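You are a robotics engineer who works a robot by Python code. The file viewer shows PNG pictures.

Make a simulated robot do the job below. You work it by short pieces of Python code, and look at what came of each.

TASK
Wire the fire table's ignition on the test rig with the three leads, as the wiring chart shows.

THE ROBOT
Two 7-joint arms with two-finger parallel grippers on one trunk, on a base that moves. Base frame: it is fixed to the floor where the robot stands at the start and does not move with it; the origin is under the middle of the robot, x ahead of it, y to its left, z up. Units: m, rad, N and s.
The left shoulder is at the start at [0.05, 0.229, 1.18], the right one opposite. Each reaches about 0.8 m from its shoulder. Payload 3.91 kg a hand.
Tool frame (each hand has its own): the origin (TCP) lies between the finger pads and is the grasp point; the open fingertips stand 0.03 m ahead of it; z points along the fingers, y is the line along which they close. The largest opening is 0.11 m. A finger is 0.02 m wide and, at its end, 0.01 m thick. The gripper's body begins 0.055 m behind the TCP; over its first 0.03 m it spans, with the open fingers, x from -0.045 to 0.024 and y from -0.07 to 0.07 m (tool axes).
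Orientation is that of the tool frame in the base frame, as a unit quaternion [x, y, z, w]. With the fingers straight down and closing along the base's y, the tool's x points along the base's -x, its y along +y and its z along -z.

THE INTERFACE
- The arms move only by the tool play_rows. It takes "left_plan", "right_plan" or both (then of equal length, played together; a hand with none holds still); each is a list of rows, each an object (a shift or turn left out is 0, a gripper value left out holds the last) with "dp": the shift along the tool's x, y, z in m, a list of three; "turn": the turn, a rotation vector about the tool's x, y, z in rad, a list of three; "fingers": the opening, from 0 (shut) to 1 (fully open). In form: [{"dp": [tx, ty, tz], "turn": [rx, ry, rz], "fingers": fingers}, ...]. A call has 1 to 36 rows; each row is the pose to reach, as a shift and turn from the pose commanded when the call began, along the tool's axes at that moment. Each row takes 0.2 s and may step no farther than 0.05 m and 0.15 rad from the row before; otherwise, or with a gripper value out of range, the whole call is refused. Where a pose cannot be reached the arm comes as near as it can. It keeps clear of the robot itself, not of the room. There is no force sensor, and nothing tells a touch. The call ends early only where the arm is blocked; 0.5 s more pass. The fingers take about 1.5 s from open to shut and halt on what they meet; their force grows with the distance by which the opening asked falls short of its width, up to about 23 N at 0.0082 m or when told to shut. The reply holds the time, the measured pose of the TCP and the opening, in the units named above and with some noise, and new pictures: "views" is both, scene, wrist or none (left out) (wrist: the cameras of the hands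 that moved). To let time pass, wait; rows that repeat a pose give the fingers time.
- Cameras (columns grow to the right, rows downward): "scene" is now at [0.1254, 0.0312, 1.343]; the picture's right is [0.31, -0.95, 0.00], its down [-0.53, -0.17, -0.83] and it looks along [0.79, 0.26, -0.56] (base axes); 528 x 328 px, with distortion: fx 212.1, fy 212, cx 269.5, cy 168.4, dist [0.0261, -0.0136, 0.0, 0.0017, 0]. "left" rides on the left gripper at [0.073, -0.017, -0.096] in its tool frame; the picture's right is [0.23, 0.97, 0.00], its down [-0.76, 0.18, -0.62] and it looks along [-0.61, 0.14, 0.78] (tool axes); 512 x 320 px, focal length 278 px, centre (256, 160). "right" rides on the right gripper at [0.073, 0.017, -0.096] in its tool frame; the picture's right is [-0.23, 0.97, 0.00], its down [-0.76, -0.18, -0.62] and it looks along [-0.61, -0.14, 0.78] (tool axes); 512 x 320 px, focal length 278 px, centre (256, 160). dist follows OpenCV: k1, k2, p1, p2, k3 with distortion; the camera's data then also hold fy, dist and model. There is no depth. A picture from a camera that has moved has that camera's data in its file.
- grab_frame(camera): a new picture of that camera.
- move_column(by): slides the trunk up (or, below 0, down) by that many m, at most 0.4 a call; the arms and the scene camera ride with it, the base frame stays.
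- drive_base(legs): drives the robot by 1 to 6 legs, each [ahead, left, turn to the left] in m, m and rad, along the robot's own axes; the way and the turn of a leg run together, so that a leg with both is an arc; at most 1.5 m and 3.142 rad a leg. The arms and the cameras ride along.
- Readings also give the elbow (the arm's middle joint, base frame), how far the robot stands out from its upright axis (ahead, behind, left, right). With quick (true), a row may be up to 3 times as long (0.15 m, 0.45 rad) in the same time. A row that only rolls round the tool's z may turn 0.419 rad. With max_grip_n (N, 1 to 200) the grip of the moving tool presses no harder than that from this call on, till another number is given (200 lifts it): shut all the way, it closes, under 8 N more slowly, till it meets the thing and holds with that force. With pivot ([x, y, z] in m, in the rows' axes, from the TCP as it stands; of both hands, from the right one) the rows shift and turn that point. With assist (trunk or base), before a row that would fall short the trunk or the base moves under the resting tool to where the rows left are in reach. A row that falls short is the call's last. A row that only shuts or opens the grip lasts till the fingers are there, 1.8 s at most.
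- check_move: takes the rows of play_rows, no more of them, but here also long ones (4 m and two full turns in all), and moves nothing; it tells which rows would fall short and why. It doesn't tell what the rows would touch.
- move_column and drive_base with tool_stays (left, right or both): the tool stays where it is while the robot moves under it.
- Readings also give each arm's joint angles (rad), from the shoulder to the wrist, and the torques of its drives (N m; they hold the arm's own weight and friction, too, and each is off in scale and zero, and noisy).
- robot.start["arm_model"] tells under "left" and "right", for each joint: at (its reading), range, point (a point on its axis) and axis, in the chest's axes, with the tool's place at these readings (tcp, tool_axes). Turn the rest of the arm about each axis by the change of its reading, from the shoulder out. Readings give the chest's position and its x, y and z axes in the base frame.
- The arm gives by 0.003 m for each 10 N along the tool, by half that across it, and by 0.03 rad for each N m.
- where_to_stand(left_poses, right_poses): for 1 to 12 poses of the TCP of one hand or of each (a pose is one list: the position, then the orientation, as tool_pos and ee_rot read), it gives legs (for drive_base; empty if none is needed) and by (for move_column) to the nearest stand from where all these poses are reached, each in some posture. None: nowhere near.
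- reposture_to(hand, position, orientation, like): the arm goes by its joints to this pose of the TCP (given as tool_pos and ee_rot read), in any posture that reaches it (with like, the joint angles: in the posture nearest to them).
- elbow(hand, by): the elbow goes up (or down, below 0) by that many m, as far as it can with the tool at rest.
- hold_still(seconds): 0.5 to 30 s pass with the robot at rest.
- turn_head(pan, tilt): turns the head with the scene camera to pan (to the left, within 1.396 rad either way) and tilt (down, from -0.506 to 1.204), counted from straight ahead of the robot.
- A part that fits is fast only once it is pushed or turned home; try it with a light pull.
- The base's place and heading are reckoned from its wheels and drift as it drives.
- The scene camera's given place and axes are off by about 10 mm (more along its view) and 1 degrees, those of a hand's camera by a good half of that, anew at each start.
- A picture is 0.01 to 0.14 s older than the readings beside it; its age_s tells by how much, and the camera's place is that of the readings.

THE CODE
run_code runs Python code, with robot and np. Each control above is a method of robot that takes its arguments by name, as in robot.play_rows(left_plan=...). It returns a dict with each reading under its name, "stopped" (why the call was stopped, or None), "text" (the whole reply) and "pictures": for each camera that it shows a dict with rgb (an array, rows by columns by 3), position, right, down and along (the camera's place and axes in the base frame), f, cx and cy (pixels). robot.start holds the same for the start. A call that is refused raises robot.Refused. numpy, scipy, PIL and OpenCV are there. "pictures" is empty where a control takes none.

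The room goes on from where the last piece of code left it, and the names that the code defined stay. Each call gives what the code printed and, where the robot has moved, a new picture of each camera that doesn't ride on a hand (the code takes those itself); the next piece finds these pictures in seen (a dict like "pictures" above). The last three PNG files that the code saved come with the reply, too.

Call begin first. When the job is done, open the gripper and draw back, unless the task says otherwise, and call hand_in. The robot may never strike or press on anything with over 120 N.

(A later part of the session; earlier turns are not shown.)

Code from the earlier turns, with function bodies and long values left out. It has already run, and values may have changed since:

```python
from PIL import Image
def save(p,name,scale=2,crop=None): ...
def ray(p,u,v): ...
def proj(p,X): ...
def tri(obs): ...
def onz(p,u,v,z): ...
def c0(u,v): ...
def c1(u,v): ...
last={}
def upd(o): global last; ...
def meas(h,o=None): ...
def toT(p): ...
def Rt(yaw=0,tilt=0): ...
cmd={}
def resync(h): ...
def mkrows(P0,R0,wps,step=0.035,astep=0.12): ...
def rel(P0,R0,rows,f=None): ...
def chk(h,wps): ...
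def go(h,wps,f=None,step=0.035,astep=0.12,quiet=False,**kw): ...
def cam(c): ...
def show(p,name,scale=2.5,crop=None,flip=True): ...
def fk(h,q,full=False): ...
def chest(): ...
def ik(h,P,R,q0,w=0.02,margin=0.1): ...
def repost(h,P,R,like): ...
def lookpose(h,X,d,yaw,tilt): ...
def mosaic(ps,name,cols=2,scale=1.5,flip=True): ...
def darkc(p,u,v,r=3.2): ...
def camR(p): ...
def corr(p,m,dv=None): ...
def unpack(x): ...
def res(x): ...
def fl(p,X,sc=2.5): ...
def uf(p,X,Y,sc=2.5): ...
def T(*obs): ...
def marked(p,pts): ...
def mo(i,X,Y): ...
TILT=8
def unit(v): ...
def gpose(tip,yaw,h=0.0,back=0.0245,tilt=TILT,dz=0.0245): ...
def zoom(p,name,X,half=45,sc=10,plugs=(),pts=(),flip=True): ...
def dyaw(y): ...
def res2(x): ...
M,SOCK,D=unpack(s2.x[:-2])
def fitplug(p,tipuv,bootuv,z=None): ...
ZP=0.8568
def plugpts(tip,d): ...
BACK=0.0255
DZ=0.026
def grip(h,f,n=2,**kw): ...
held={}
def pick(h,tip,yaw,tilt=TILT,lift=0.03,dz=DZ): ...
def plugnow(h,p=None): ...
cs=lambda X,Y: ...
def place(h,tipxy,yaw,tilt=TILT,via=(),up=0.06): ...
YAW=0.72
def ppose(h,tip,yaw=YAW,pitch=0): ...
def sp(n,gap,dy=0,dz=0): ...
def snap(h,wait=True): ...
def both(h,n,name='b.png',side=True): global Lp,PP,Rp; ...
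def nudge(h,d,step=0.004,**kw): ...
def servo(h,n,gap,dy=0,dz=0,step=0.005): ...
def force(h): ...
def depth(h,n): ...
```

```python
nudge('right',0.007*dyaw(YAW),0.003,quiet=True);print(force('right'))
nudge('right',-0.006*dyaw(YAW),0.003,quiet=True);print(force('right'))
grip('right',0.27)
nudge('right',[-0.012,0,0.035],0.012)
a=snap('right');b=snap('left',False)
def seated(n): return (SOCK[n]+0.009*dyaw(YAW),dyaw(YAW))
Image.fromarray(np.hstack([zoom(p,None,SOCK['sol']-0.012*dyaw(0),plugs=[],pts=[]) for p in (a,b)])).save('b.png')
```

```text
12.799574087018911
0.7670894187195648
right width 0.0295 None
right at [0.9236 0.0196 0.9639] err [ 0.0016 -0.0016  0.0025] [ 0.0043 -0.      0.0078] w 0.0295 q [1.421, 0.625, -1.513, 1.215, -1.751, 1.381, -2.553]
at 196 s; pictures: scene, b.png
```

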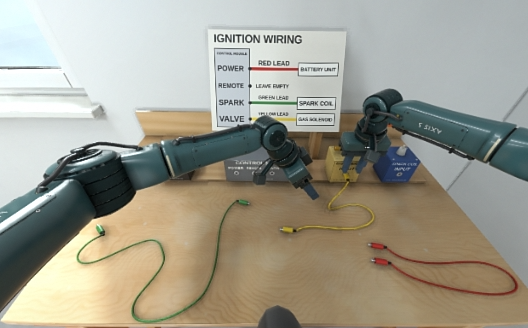

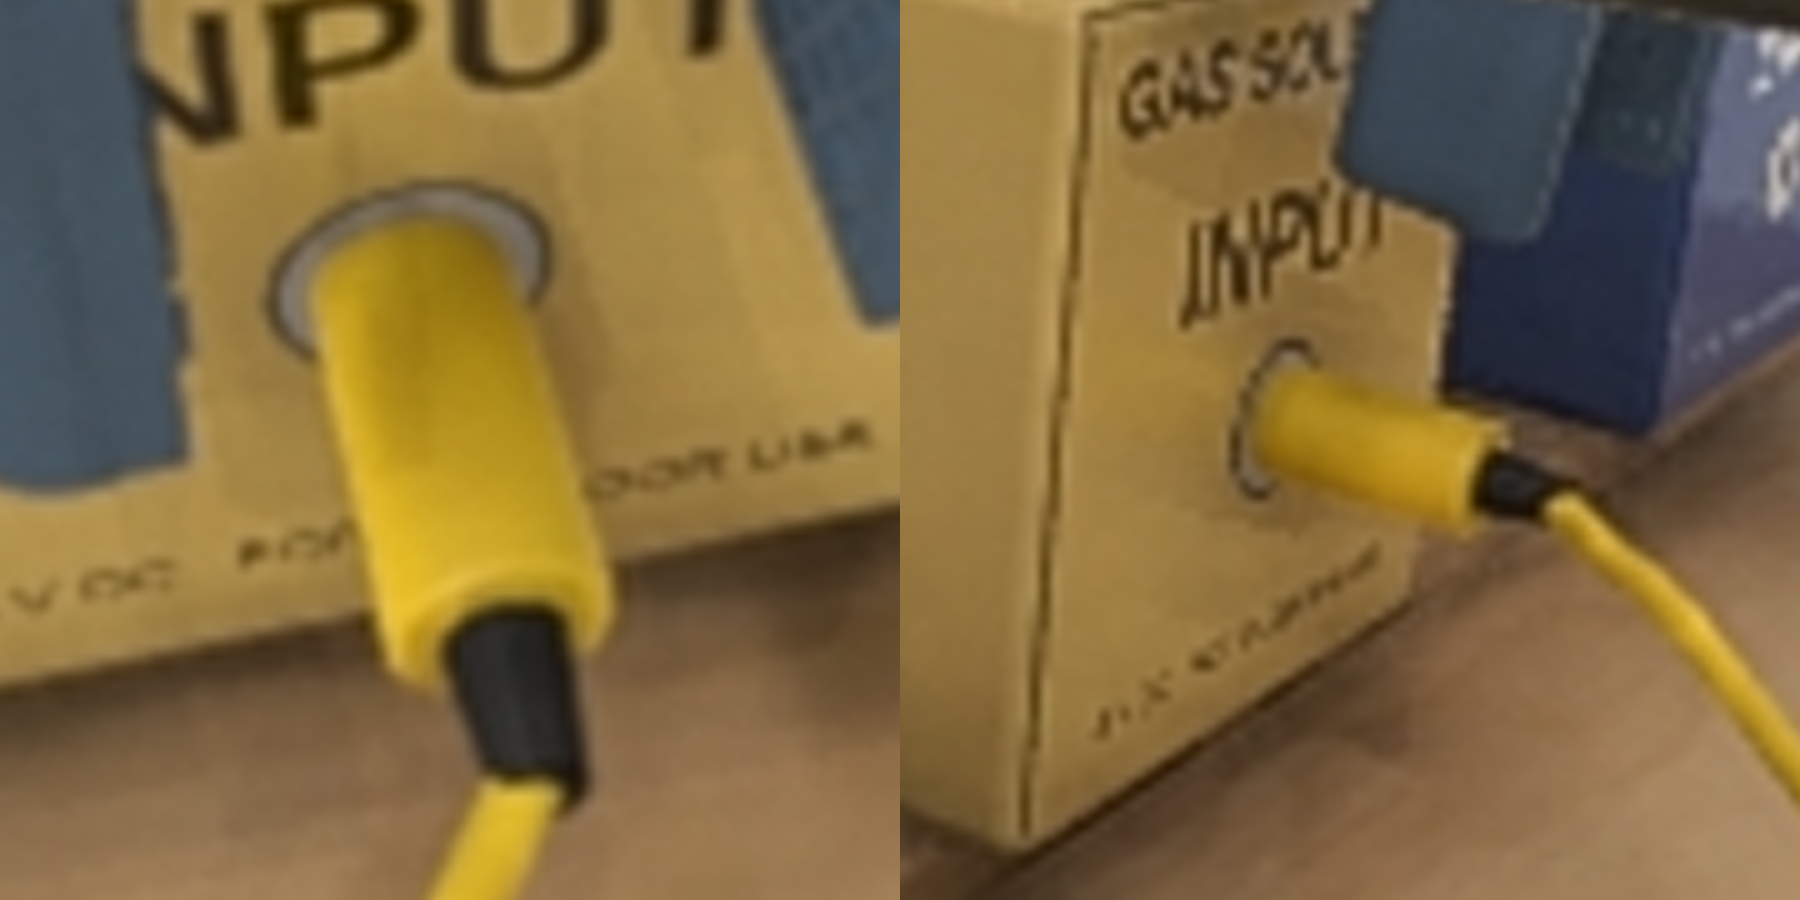

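```python
go('left',[([0.82,0.25,1.03],Rt(-70,25)),([0.72,0.55,1.08],Rt(-40,10))])
go('right',[([0.88,0.02,1.03],Rt(0,8)),([0.68,-0.08,1.10],Rt(0,8))])
q=np.array(last['right_joint angles']);q0=q.copy();q0[4]+=np.pi;q0[5]*=-1;q0[6]+=np.pi
q,e,el=ik('right',[0.68,-0.08,1.10],Rt(0,8),q0);print(q,e)
repost('right',[0.68,-0.08,1.10],Rt(0,8),q)
print(meas('left')[0],cmd['left'][0])
```

```text
left at [0.7196 0.55   1.0815] err [-0.0004  0.      0.0015] [-0.0026 -0.0065  0.0024] w 0.0771 q [1.52, 1.267, -1.321, 2.117, 1.634, -1.574, 0.152]
right at [ 0.6813 -0.0805  1.1   ] err [ 0.0013 -0.0005  0.    ] [0.0038 0.0004 0.0022] w 0.0295 q [1.592, 1.454, -1.311, 2.218, -1.494, 1.691, -2.37]
[ 1.5921  1.454  -1.3113  2.2175  1.645  -1.6926  0.7721] 4.621656255614297e-07
None [ 0.6815 -0.0811  1.0996] [1.332, 1.44, -1.035, 2.22, 1.625, -1.73, 0.777] [0.2661, 0.3209, 1.2123]
[0.7198 0.5496 1.0813] [0.72 0.55 1.08]
at 207 s; pictures: scene
```

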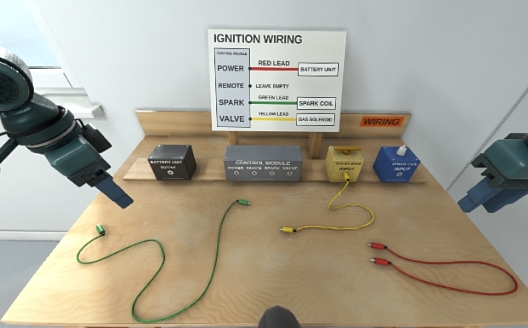

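```python
Sc=cam('scene')
tip,yaw=fitplug(Sc,(Sc,280.5,229.5),(Sc,296,229.7))
P,R=gpose(tip,yaw,0.04,BACK,TILT,DZ)
W=[([0.76,0.12,1.02],Rt(60,8)),(P,R)]
print(chk('right',W));go('right',W,f=0.3)
A=snap('right');zoom(A,'b.png',tip-0.02*dyaw(yaw),plugs=[(tip,dyaw(yaw))])
```

```text
len 0.04204978235522473 yaw 89.69087107710985 tip [0.7748 0.2363 0.8568]
every row is in reach
right at [0.7744 0.2096 0.923 ] err [-0.0003  0.0025  0.0005] [0.0001 0.0029 0.0042] w 0.0327 q [1.168, 0.463, -1.375, 1.679, 1.269, -1.489, -0.391]
at 211 s; pictures: scene, b.png
```

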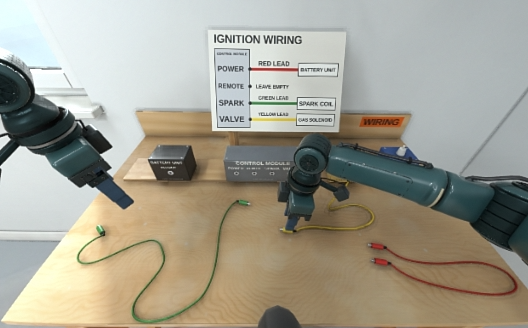

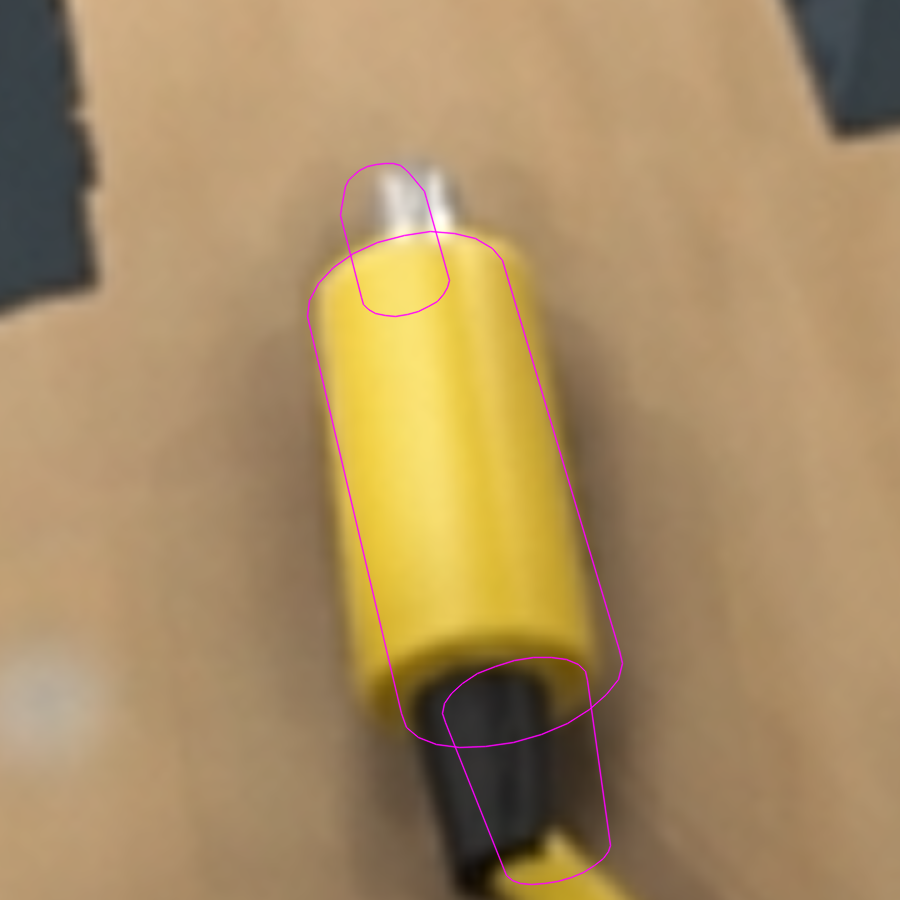

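```python
BACK=0.0265
def pick(h,tip,yaw,tilt=TILT,lift=0.03,dz=DZ):
    tip=np.array([tip[0],tip[1],ZP])
    P,R=gpose(tip,yaw,0,BACK,tilt,dz)
    go(h,(P+[0,0,0.015],R),quiet=True)
    go(h,(P-[0,0,0.0005],R),step=0.008)
    grip(h,0.0)
    held[h]=(R.T@(tip-P),R.T@dyaw(yaw));held[h][0][1]=0;held[h][1][1]=0
    print('in tool',held[h])
    if lift: go(h,(P+[0,0,lift],R),step=0.015)
tip,yaw=fitplug(A,A['back'](416,203),A['back'](505,858))
pick('right',tip,yaw)
W=[([0.81,0.21,0.94],Rt(45,8)),ppose('right',sp('valve',0.06,0,0.01)),ppose('right',sp('valve',0.025))]
print(chk('right',W));go('right',W,step=0.02,astep=0.1)
P,R=lookpose('left',sp('valve',0.03),0.28,-78,32);print(P)
W=[(P+[-0.03,0.06,0.06],R),(P,R)];print(chk('left',W))
```

```text
len 0.04172336213816096 yaw 83.27480293245392 tip [0.7772 0.236  0.8568]
right at [0.7736 0.2046 0.8821] err [ 0.     -0.0014  0.0001] [-0.002   0.0017 -0.0033] w 0.0327 q [1.11, 0.464, -1.422, 1.644, 1.201, -1.403, -0.295]
right width 0.0115 None
in tool (array([-0.0262,  0.    ,  0.0297]), array([-0.9903,  0.    ,  0.1392]))
right at [0.7736 0.2061 0.9137] err [-0.      0.      0.0012] [ 0.0008  0.0012 -0.0033] w 0.0115 q [1.152, 0.475, -1.389, 1.689, 1.241, -1.463, -0.272]
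every row is in reach
right at [0.8961 0.198  0.9268] err [-0.0001 -0.0002  0.001 ] [ 0.0023 -0.0036  0.0057] w 0.0115 q [1.189, 0.237, -1.244, 1.183, 1.033, -1.538, 0.859]
[0.8689 0.3384 0.952 ]
every row is in reach
at 218 s; pictures: scene
```

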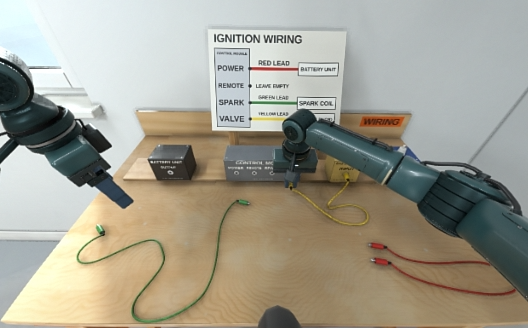

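```python
go('left',W,step=0.025)
both('right','valve');show(PP['left'],'a.png')
```

```text
left at [0.8693 0.3417 0.9536] err [0.0004 0.0032 0.0016] [0.0036 0.0029 0.006 ] w 0.0771 q [1.272, 0.585, -1.428, 1.429, 1.644, -1.042, -0.621]
tip-sock [-24.1111   1.2416   1.0719] yaw 0.9062996689833483 pitch 0.16156314478770908
at 222 s; pictures: scene, b.png, a.png
```

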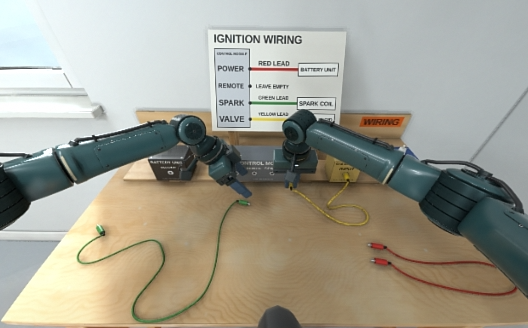

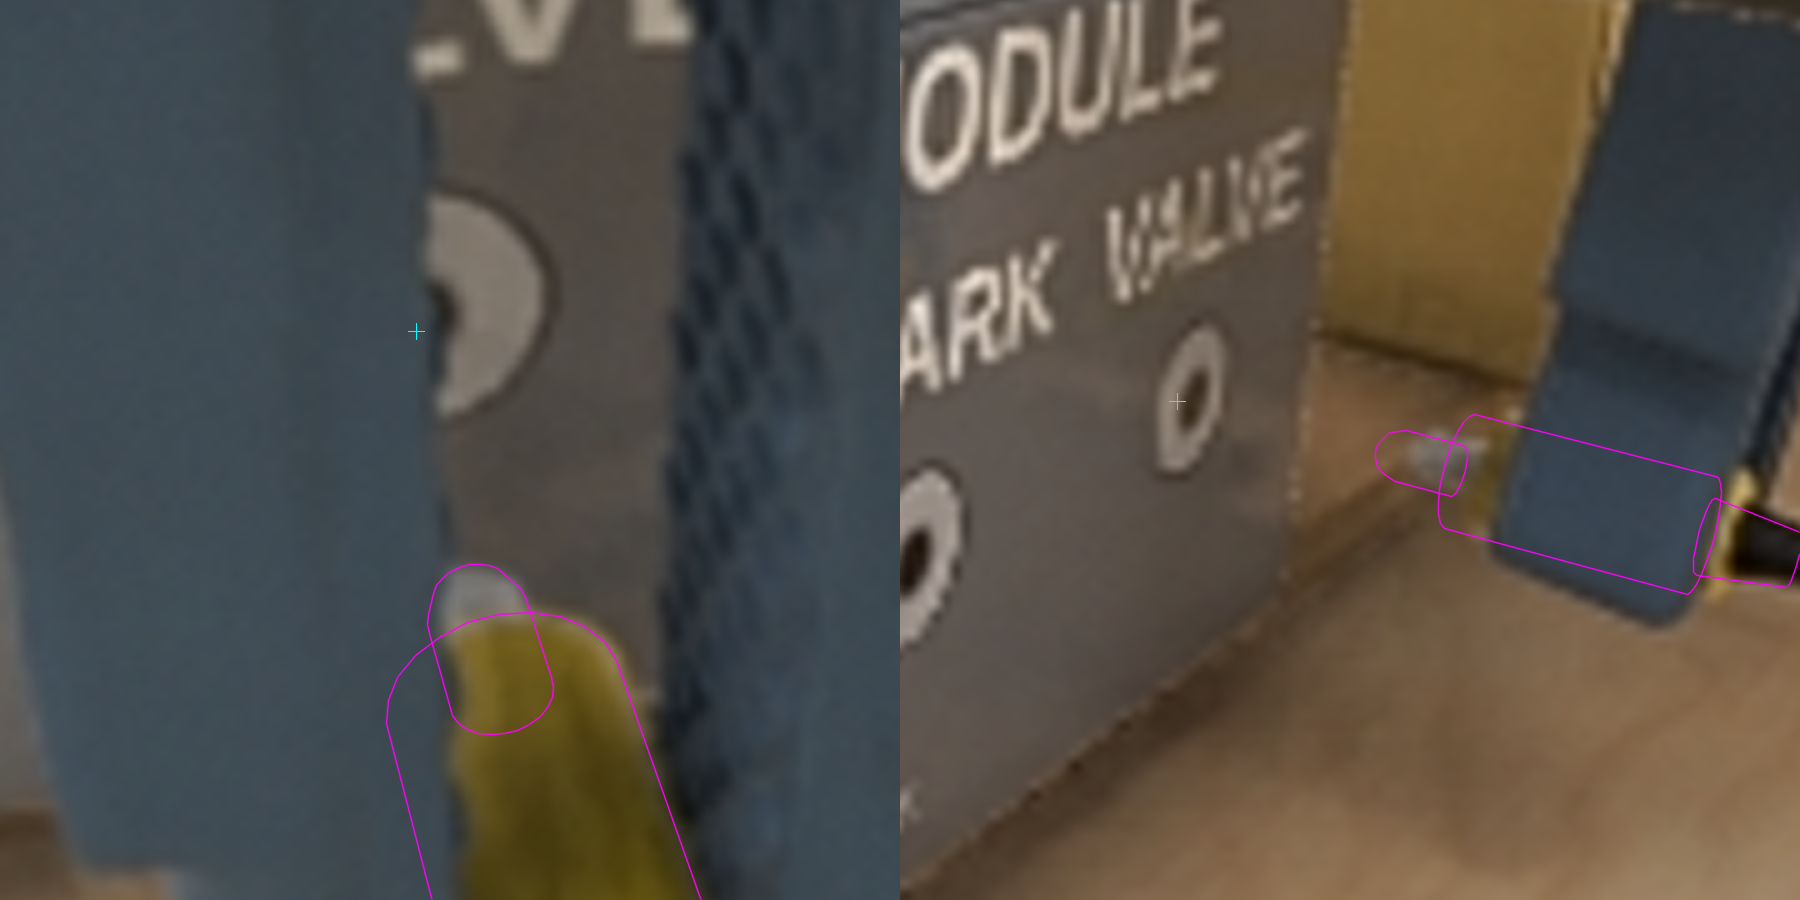

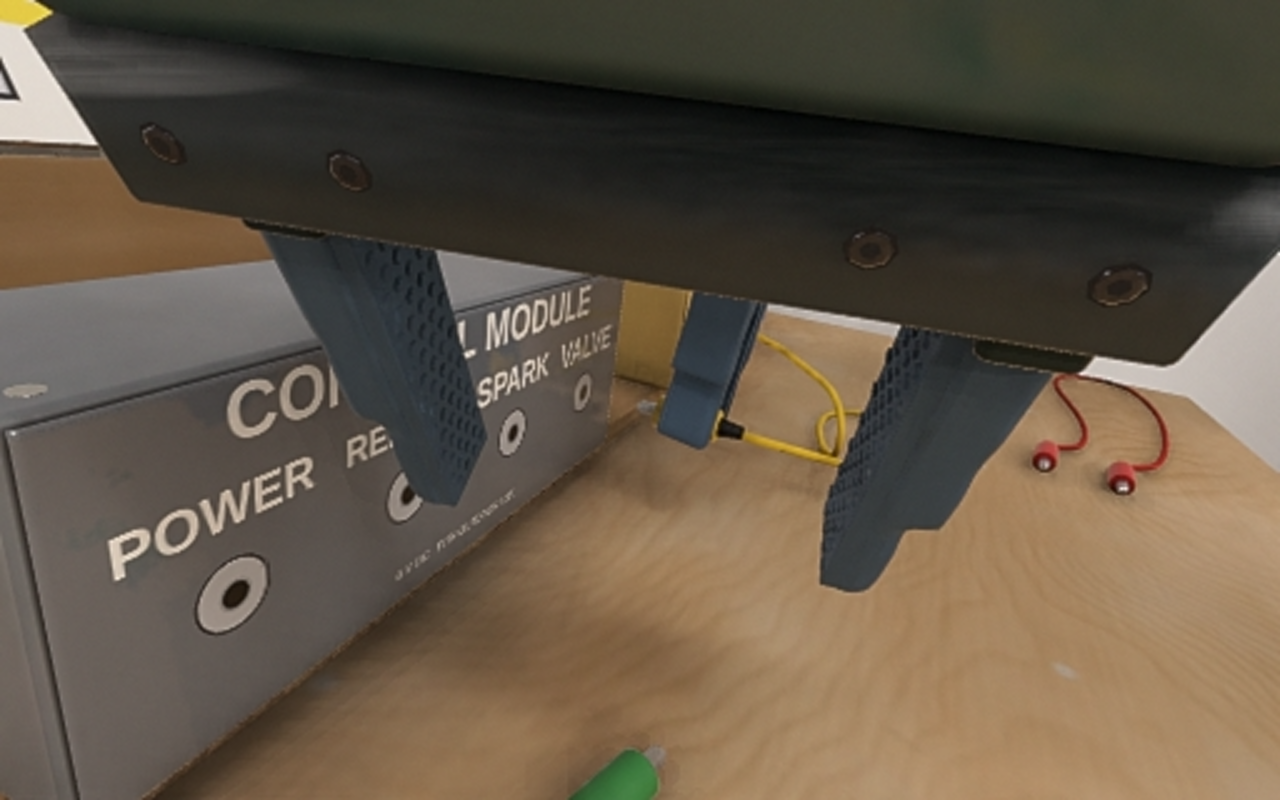

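```python
def relerr(h,n,offs):
    # offs: camera -> (seen socket minus model socket) - (seen plug minus model plug), in zoomed, flipped pixels
    A_=[];b=[]
    for c,o in offs.items():
        J=np.array([(proj(PP[c],SOCK[n]+0.001*e)-proj(PP[c],SOCK[n]))*-10 for e in np.eye(3)]).T
        A_.append(J);b+=list(o)
    A_=np.vstack(A_+[np.eye(3)*2]);b=np.r_[b,0,0,0]
    d=np.linalg.lstsq(A_,b,rcond=None)[0]
    e=(plugnow(h,PP[h])[0]-SOCK[n])*1000-d
    print('tip-sock',e,'resid',(A_@d-b)[:-3].round(0));return e/1000
e=relerr('right','valve',dict(right=(-6,-16-3),left=(15-32,-1+4)))
nudge('right',-0.004*dyaw(YAW)-e,0.005)
both('right','valve')
```

```text
tip-sock [-26.2601   1.2194   1.4128] resid [ 0.  3. -1. -5.]
right at [0.9185 0.1967 0.9268] err [ 0.     -0.0002  0.0024] [ 0.0023 -0.0036  0.0057] w 0.0115 q [1.222, 0.187, -1.26, 1.038, 1.056, -1.494, 0.784]
tip-sock [-2.6848 -1.0657 -1.6004] yaw 0.7379130365789001 pitch 0.17512775136508266
at 224 s; pictures: scene, b.png
```

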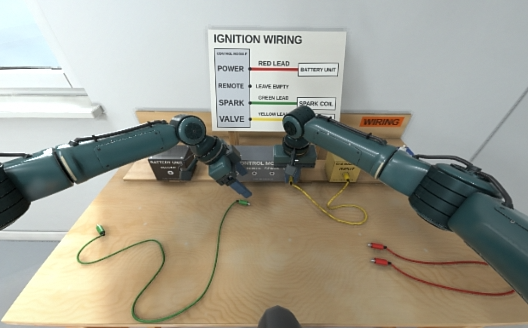

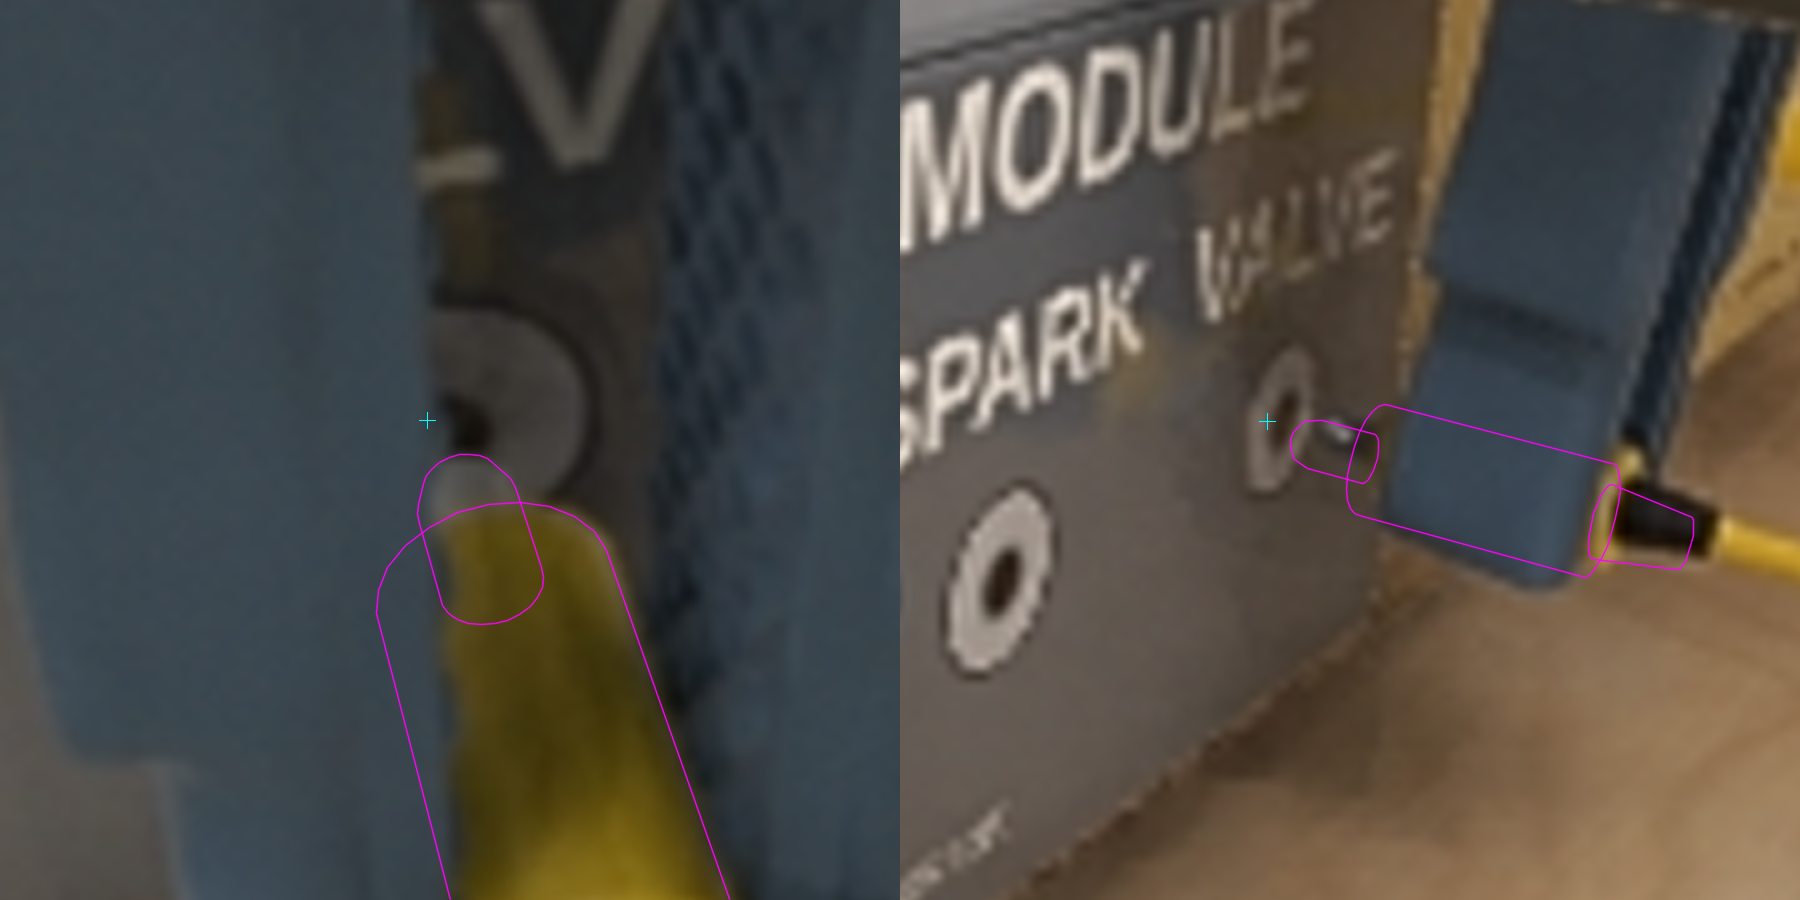

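```python
e=relerr('right','valve',dict(right=(443-427,432-420-4),left=(1281-1267-20,420-421+12)))
def sforce(h):
    t=last[h+'_joint torques'];q=last[h+'_joint angles'];c,C=chest()
    # wrist torque per N of push along the plug's axis
    J=[]
    for i in (4,5):
        q2=np.array(q,float);q2[i]+=1e-4
        p1,R1=fk(h,q);p2,R2=fk(h,q2);g=np.array([0,0,0.026])
        J.append((C@(p2+R2@g-p1-R1@g))@dyaw(YAW)/1e-4)
    J=np.array(J);return float(J@np.array(t[4:6])/(J@J))
def pushin(h,n,e,fmax=15.5):
    f0=sforce(h)
    nudge(h,-0.002*dyaw(YAW)-e,0.002,quiet=True);g=-0.002
    for d in (0.004,0.004,0.003,0.002,0.002,0.002,0.002):
        nudge(h,d*dyaw(YAW),0.002,quiet=True);g+=d
        F=sforce(h)-f0;print('cmd',round(g*1000,1),depth(h,n),round(F,1))
        if F>fmax or (g<0.007 and F>11): break
    return f0
f0=pushin('right','valve',e)
both('right','valve')
```

```text
tip-sock [-3.689  -0.1397  0.0091] resid [-0.  0.  0. -1.]
cmd 2.0 [ 3.1486  0.132  -1.3121] 2.4
cmd 6.0 [ 5.2931 -1.2057 -0.2759] 6.4
cmd 9.0 [ 6.1628 -0.0217 -1.2043] 9.2
cmd 11.0 [ 9.5809  0.6476 -0.7014] 8.4
cmd 13.0 [11.0135 -0.173  -0.7327] 9.7
cmd 15.0 [11.8592  0.0652 -1.4744] 13.6
cmd 17.0 [10.9487  0.1155 -2.775 ] 18.0
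tip-sock [10.9201  0.2057 -2.7181] yaw 1.083124476931194 pitch -0.9871686277375588
at 230 s; pictures: scene, b.png
```

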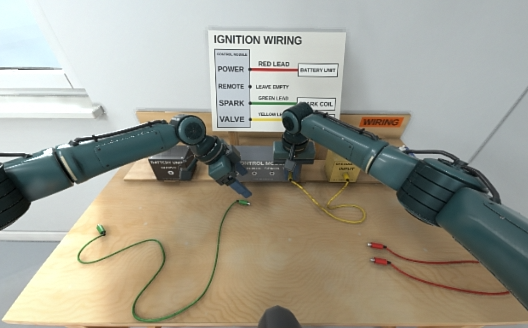

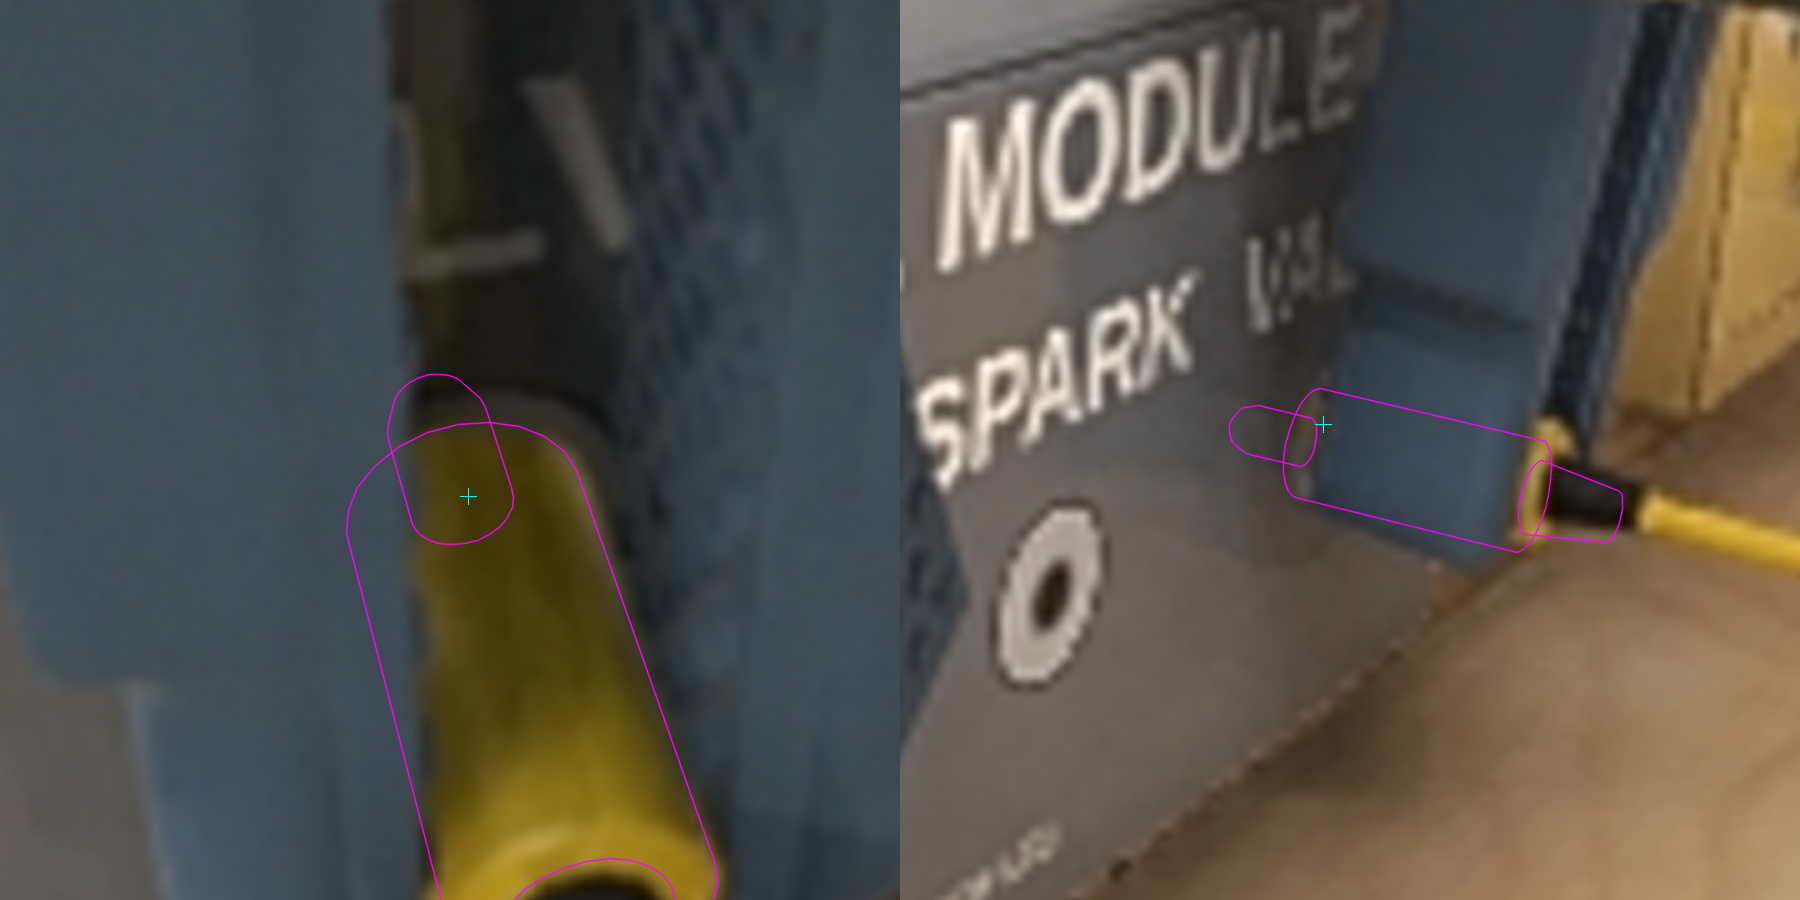

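```python
def finish(h,n,f0,side=True):
    F=sforce(h)-f0
    nudge(h,-(F/2100)*dyaw(YAW),0.003,quiet=True);F=sforce(h)-f0;print('unload',depth(h,n),round(F,1))
    for i in range(3):
        if F<-2.3: break
        nudge(h,-max(0.001,(F+3)/2100)*dyaw(YAW),0.002,quiet=True);F=sforce(h)-f0;print('pull',depth(h,n),round(F,1))
    if F>-1.8: print('NO HOLD?');return
    nudge(h,((14-F)/2100)*dyaw(YAW),0.003,quiet=True);F=sforce(h)-f0;print('press',depth(h,n),round(F,1))
    nudge(h,-((F-1)/2100)*dyaw(YAW),0.003,quiet=True);print('rest',round(sforce(h)-f0,1))
    grip(h,0.25)
    nudge(h,[-0.012,0,0.035],0.012)
    ps=[snap(h)]+([snap('left' if h=='right' else 'right',False)] if side else [])
    Image.fromarray(np.hstack([zoom(p,None,SOCK[n]-0.012*dyaw(0)) for p in ps])).save('b.png')
finish('right','valve',f0)
```

```text
unload [11.6126 -0.6234 -2.5837] 1.3
pull [11.0245  0.8107 -0.879 ] -4.2
press [11.9911  0.1447 -2.4249] 11.9
rest 2.5
right width 0.028 None
right at [0.9192 0.1968 0.9609] err [-0.0008 -0.0003  0.0015] [ 0.0034  0.0024 -0.0024] w 0.028 q [1.264, 0.19, -1.218, 1.065, 1.066, -1.569, 0.792]
at 235 s; pictures: scene, b.png
```

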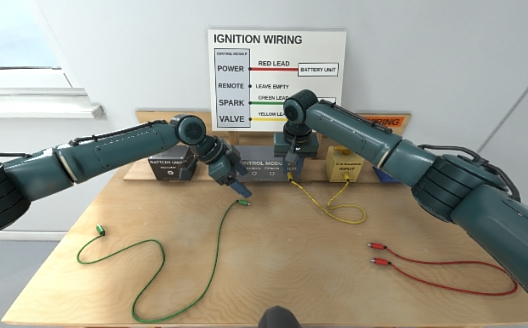

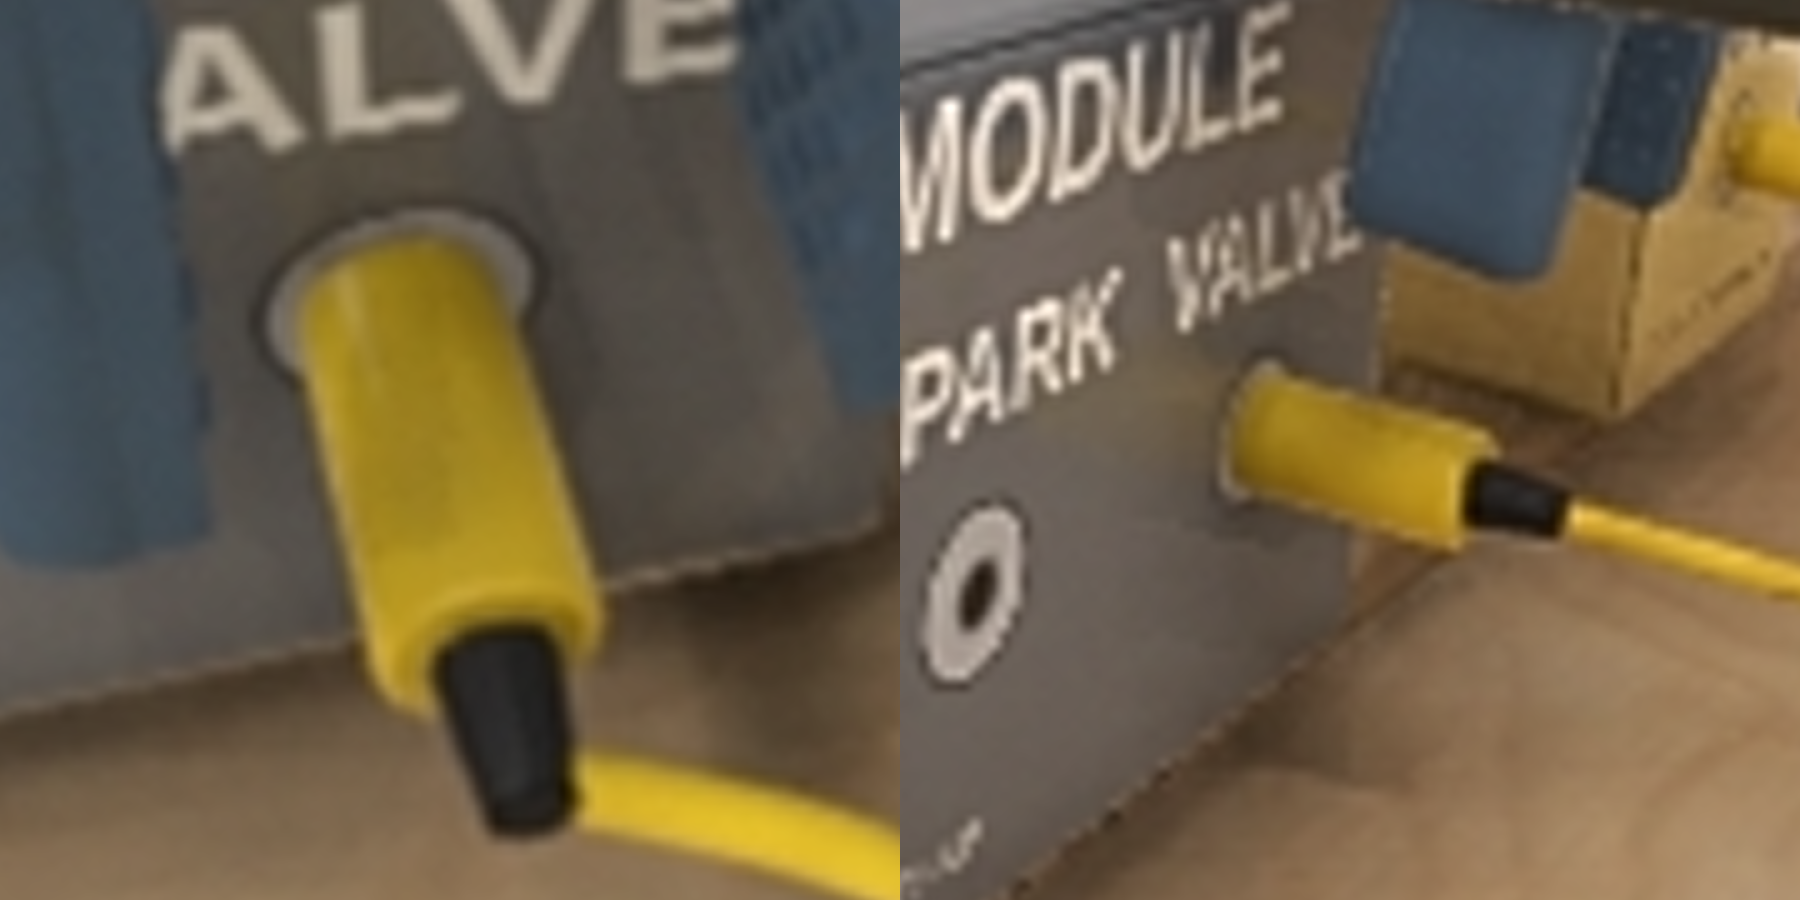

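```python
go('right',[([0.87,0.17,1.02],Rt(0,8)),([0.76,0.0,1.05],Rt(30,10))])
Sc=cam('scene')
tip,yaw=fitplug(Sc,(Sc,252,203.7),(Sc,236.5,201.5))
P,R=gpose(tip,yaw,0.04,BACK,TILT,DZ);print(P)
W=[(P+[-0.01,0,0.05],R),(P,R)]
print(chk('left',W));go('left',W,f=0.3)
A=snap('left');zoom(A,'b.png',tip-0.02*dyaw(yaw),plugs=[(tip,dyaw(yaw))])
```

```text
right at [0.7598 0.0002 1.0512] err [-0.0002  0.0002  0.0012] [0.0019 0.0012 0.0003] w 0.028 q [1.183, 1.065, -1.014, 2.019, 1.433, -1.677, 0.361]
len 0.04870177663168544 yaw -99.75124849636941 tip [0.8615 0.3143 0.8568]
[0.8666 0.344  0.9225]
every row is in reach
left at [0.8683 0.3457 0.9231] err [0.0017 0.0017 0.0006] [ 0.0008 -0.0007 -0.0002] w 0.033 q [1.374, 0.368, -1.583, 1.229, 1.531, -1.344, -0.894]
at 240 s; pictures: scene, b.png
```

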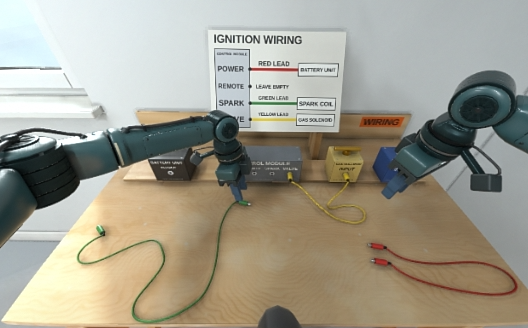

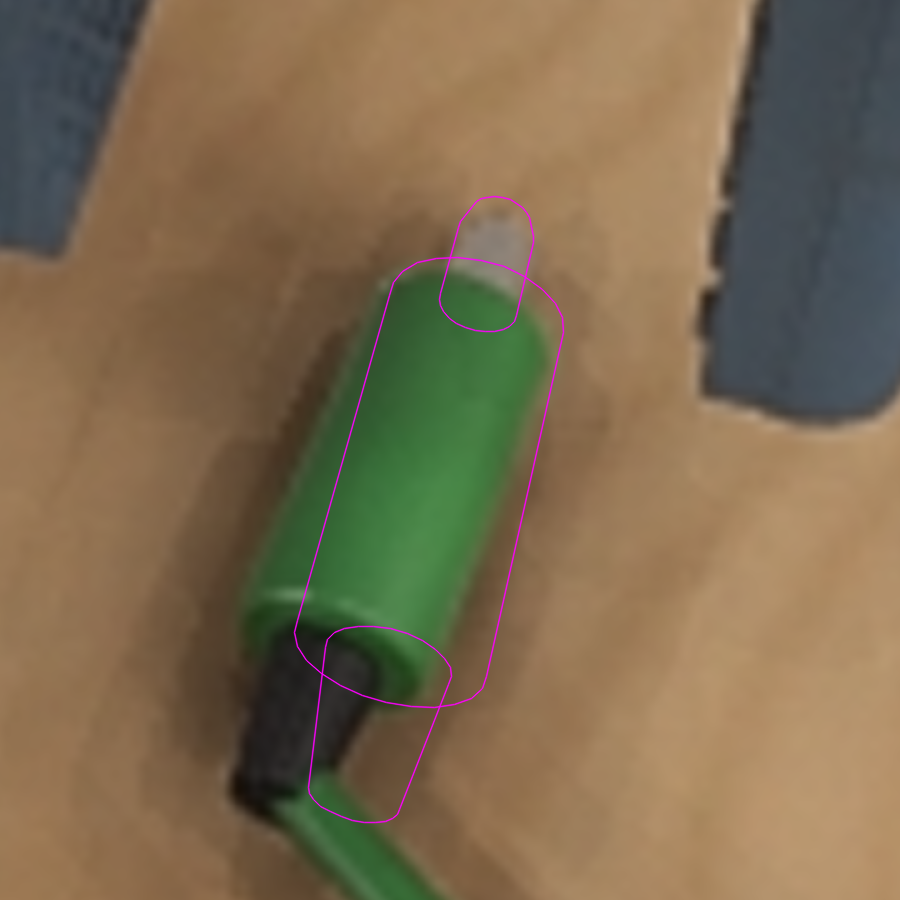

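```python
tip,yaw=fitplug(A,A['back'](489,245),A['back'](276,790))
Pt,Rr=A['tool']
for a in [(140,203),(1170,365),(25,30),(1279,262)]:
    o,d=ray(*uf(A,*a));o=Rr.T@(o-Pt);d=Rr.T@d
    print(a,[ (o+d*(z-o[2])/d[2]).round(4) for z in (-0.055,)])
Lq=PP['left'];o,d=ray(*uf(Lq,8,432));print('top corner',o+d*(0.9487-o[0])/d[0])
for yw in (yaw,-95,-88):
    G=tip-BACK*dyaw(yaw);P,R=gpose(G+BACK*dyaw(yw),yw,0,BACK,TILT,DZ)
    print(yw,[(P+R@np.array([x,0.07,z])).round(3) for x in (-0.024,0.045) for z in (-0.055,-0.085)])
```

```text
len 0.0421510593558051 yaw -105.63595248910588 tip [0.8617 0.3153 0.8568]
(140, 203) [array([ 0.0233,  0.0537, -0.055 ])]
(1170, 365) [array([ 0.0228, -0.0548, -0.055 ])]
(25, 30) [array([-0.0108,  0.0995, -0.055 ])]
(1279, 262) [array([ 0.0042, -0.0698, -0.055 ])]
top corner [0.9487 0.399  0.9501]
-105.63595248910588 [array([0.933, 0.31 , 0.94 ]), array([0.934, 0.314, 0.97 ]), array([0.951, 0.376, 0.931]), array([0.952, 0.38 , 0.96 ])]
-95 [array([0.937, 0.322, 0.94 ]), array([0.938, 0.326, 0.97 ]), array([0.943, 0.39 , 0.931]), array([0.944, 0.395, 0.96 ])]
-88 [array([0.939, 0.331, 0.94 ]), array([0.939, 0.335, 0.97 ]), array([0.937, 0.399, 0.931]), array([0.937, 0.403, 0.96 ])]
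at 240 s; pictures: none, as the robot has not moved
```

```python
G=tip-BACK*dyaw(yaw);yw=-93
pick('left',G+BACK*dyaw(yw),yw,lift=0)
go('left',(cmd['left'][0]+[-0.015,0,0.045],cmd['left'][1]),step=0.015)
W=[([0.84,0.31,0.945],Rt(-45,8)),ppose('left',sp('spark',0.06,0.005,0.01)),ppose('left',sp('spark',0.025))]
print(chk('left',W));go('left',W,step=0.02,astep=0.1)
P,R=lookpose('right',sp('spark',0.03),0.28,74,28);print(P)
W=[(P+[-0.04,-0.05,0.06],R),(P,R)];print(chk('right',W))
```

```text
left at [0.8694 0.3464 0.8844] err [0.0004 0.002  0.0024] [ 0.0029 -0.0038  0.0042] w 0.033 q [1.332, 0.349, -1.634, 1.183, 1.511, -1.255, -0.792]
left width 0.0121 None
in tool (array([-0.0262,  0.    ,  0.0297]), array([-0.9903,  0.    ,  0.1392]))
left at [0.8543 0.346  0.9263] err [ 0.0003  0.0015 -0.0007] [ 0.0028 -0.0036  0.0058] w 0.0121 q [1.393, 0.412, -1.6, 1.333, 1.524, -1.328, -0.71]
every row is in reach
left at [0.8959 0.255  0.9273] err [0.0004 0.0011 0.0013] [-0.0013 -0.0032 -0.0008] w 0.0121 q [1.389, 0.045, -1.592, 0.988, 1.318, -1.368, 0.979]
[0.8596 0.1221 0.9624]
every row is in reach
at 247 s; pictures: scene
```

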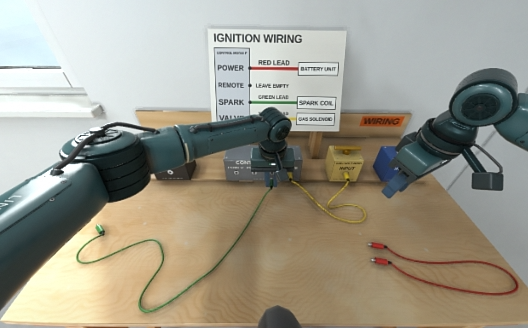

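```python
go('right',W,step=0.025,f=0.7)
both('left','spark');show(PP['right'],'a.png')
```

```text
right at [0.8602 0.1225 0.9622] err [ 0.0005  0.0004 -0.0002] [-0.0001  0.0056  0.0018] w 0.0771 q [1.054, 0.684, -1.068, 1.536, 1.436, -1.293, -0.581]
tip-sock [-24.1431   3.2085   1.3944] yaw 0.6574787669417306 pitch -0.04679338271928602
at 251 s; pictures: scene, b.png, a.png
```

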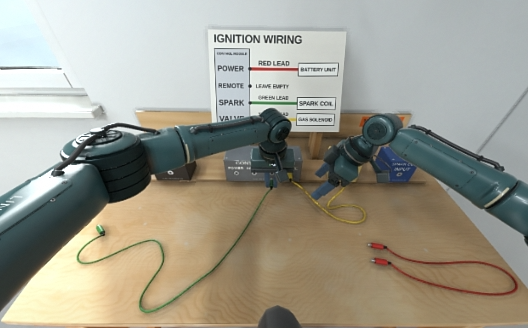

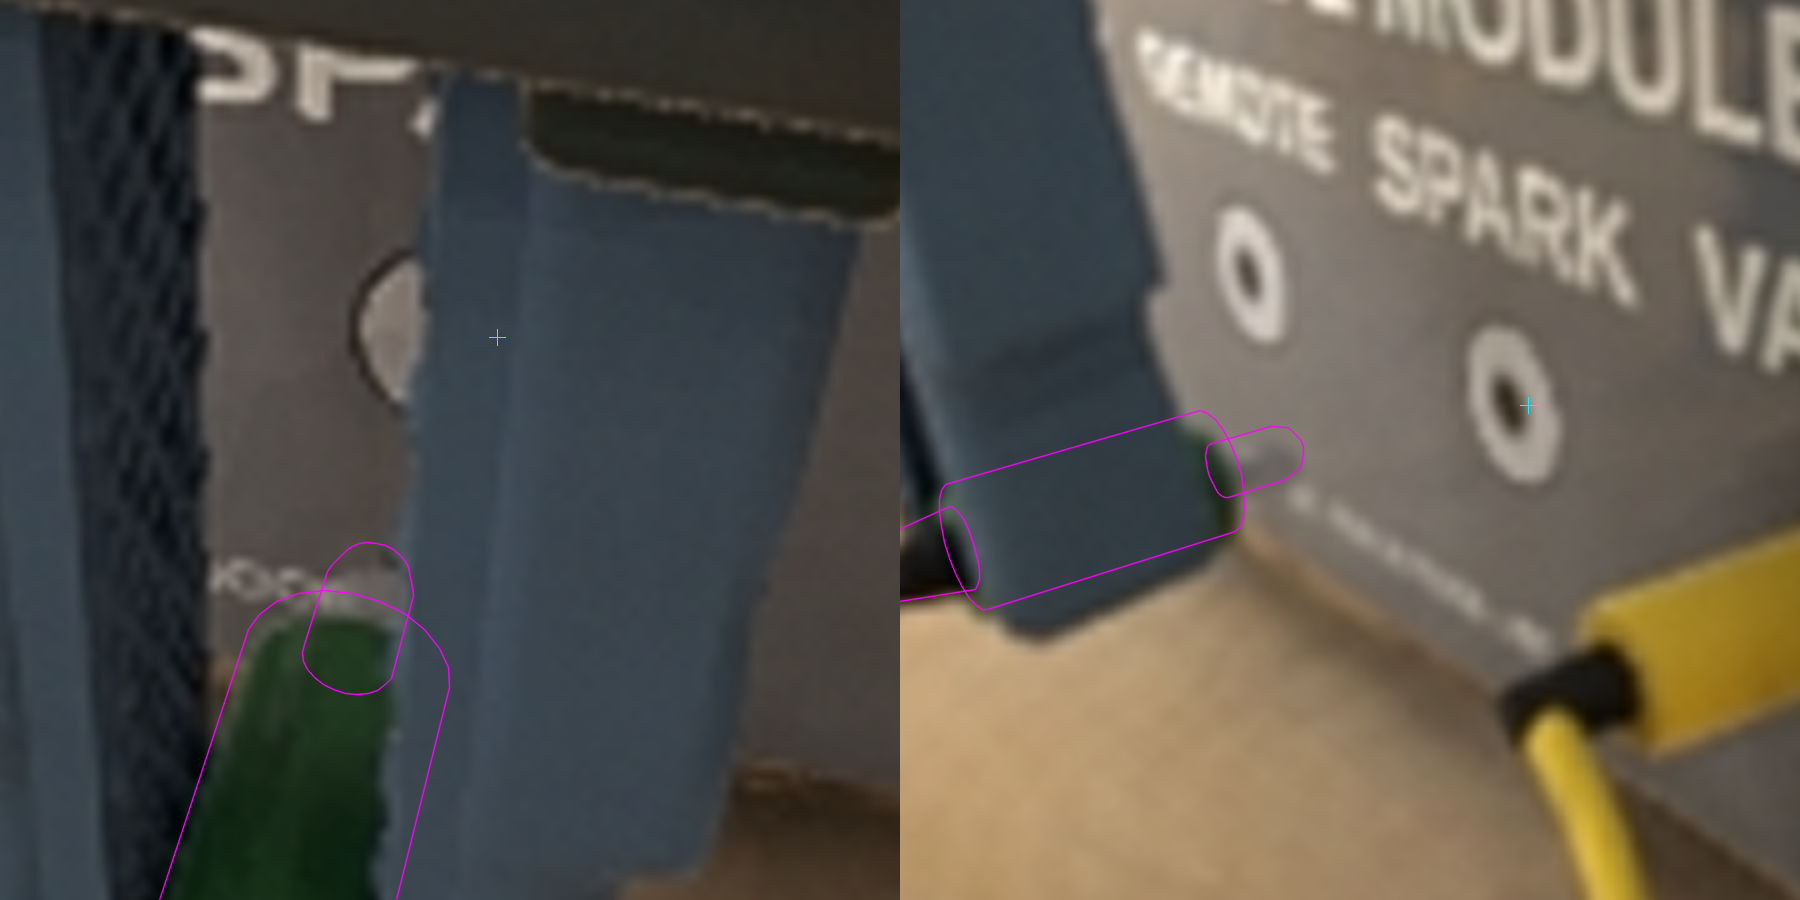

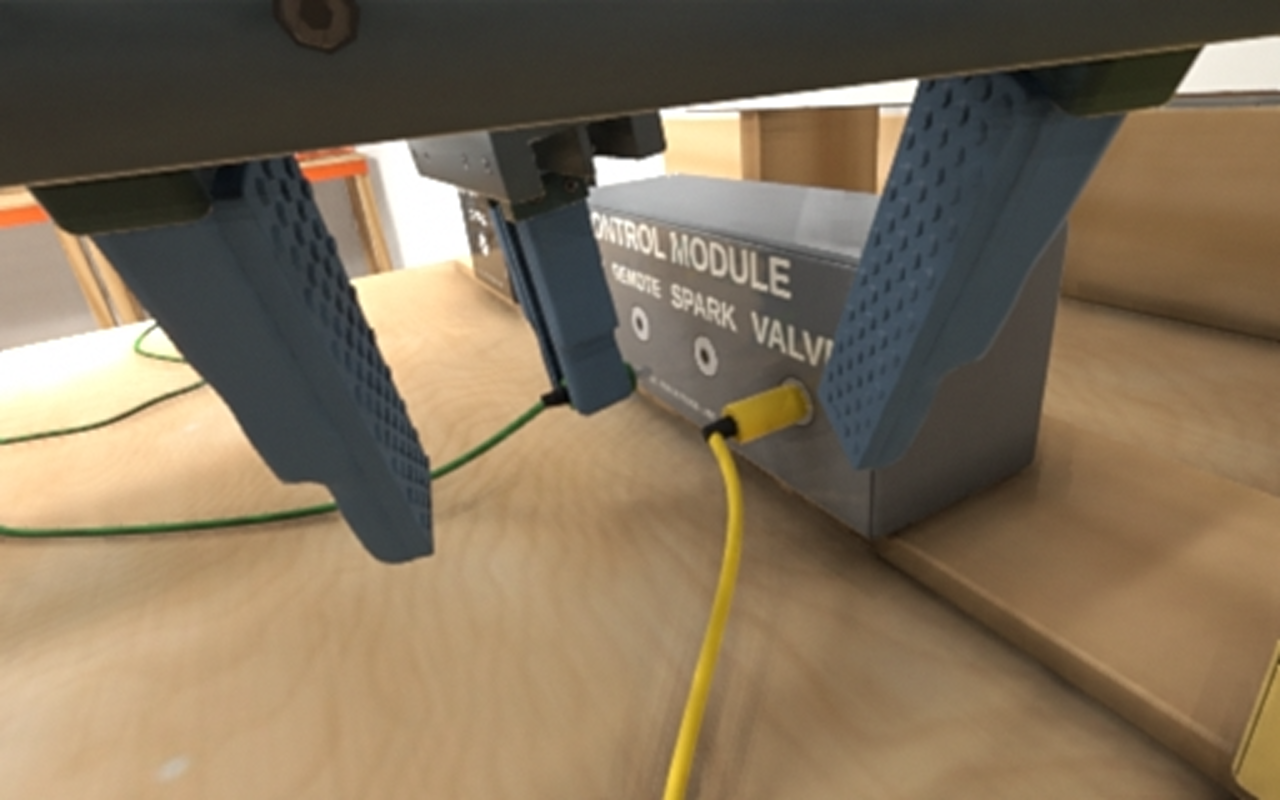

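```python
def ringpts(n,r=0.009):
    a=dyaw(YAW+90);return [SOCK[n]+r*(np.cos(t)*a+np.sin(t)*np.array([0,0,1])) for t in np.linspace(0,2*np.pi,13)[:-1]]
def both(h,n,name='b.png',side=True):
    global PP
    o='left' if h=='right' else 'right'
    a=snap(h);pl=plugnow(h,a);X=(pl[0]+SOCK[n])/2
    zs=[zoom(a,None,X,plugs=[pl],pts=[SOCK[n]]+ringpts(n))];PP={h:a}
    if side:
        b=snap(o,False);PP[o]=b
        zs.append(zoom(b,None,X-0.01*dyaw(0),plugs=[pl],pts=[SOCK[n]]))
    Image.fromarray(np.hstack(zs)).save(name)
    d=pl[1];print('tip-sock',(pl[0]-SOCK[n])*1000,'yaw',np.degrees(np.arctan2(d[1],d[0])),'pitch',np.degrees(np.arcsin(d[2])))
e=relerr('left','spark',dict(left=(-10,-17),right=(-6,-9)))
held['left']=(held['left'][0]+[0.001,0,0.001],held['left'][1])
nudge('left',-0.004*dyaw(YAW)-e,0.005)
both('left','spark')
```

```text
tip-sock [-24.2509   2.3888   0.4041] resid [-0.  2.  2. -3.]
left at [0.9157 0.2527 0.9265] err [0.     0.0012 0.0009] [-0.0007  0.0008 -0.0027] w 0.0121 q [1.384, -0.03, -1.576, 0.815, 1.326, -1.353, 0.878]
tip-sock [-3.6751 -1.9921  0.5331] yaw 0.6241267279899928 pitch 0.07670706420340556
at 253 s; pictures: scene, b.png
```

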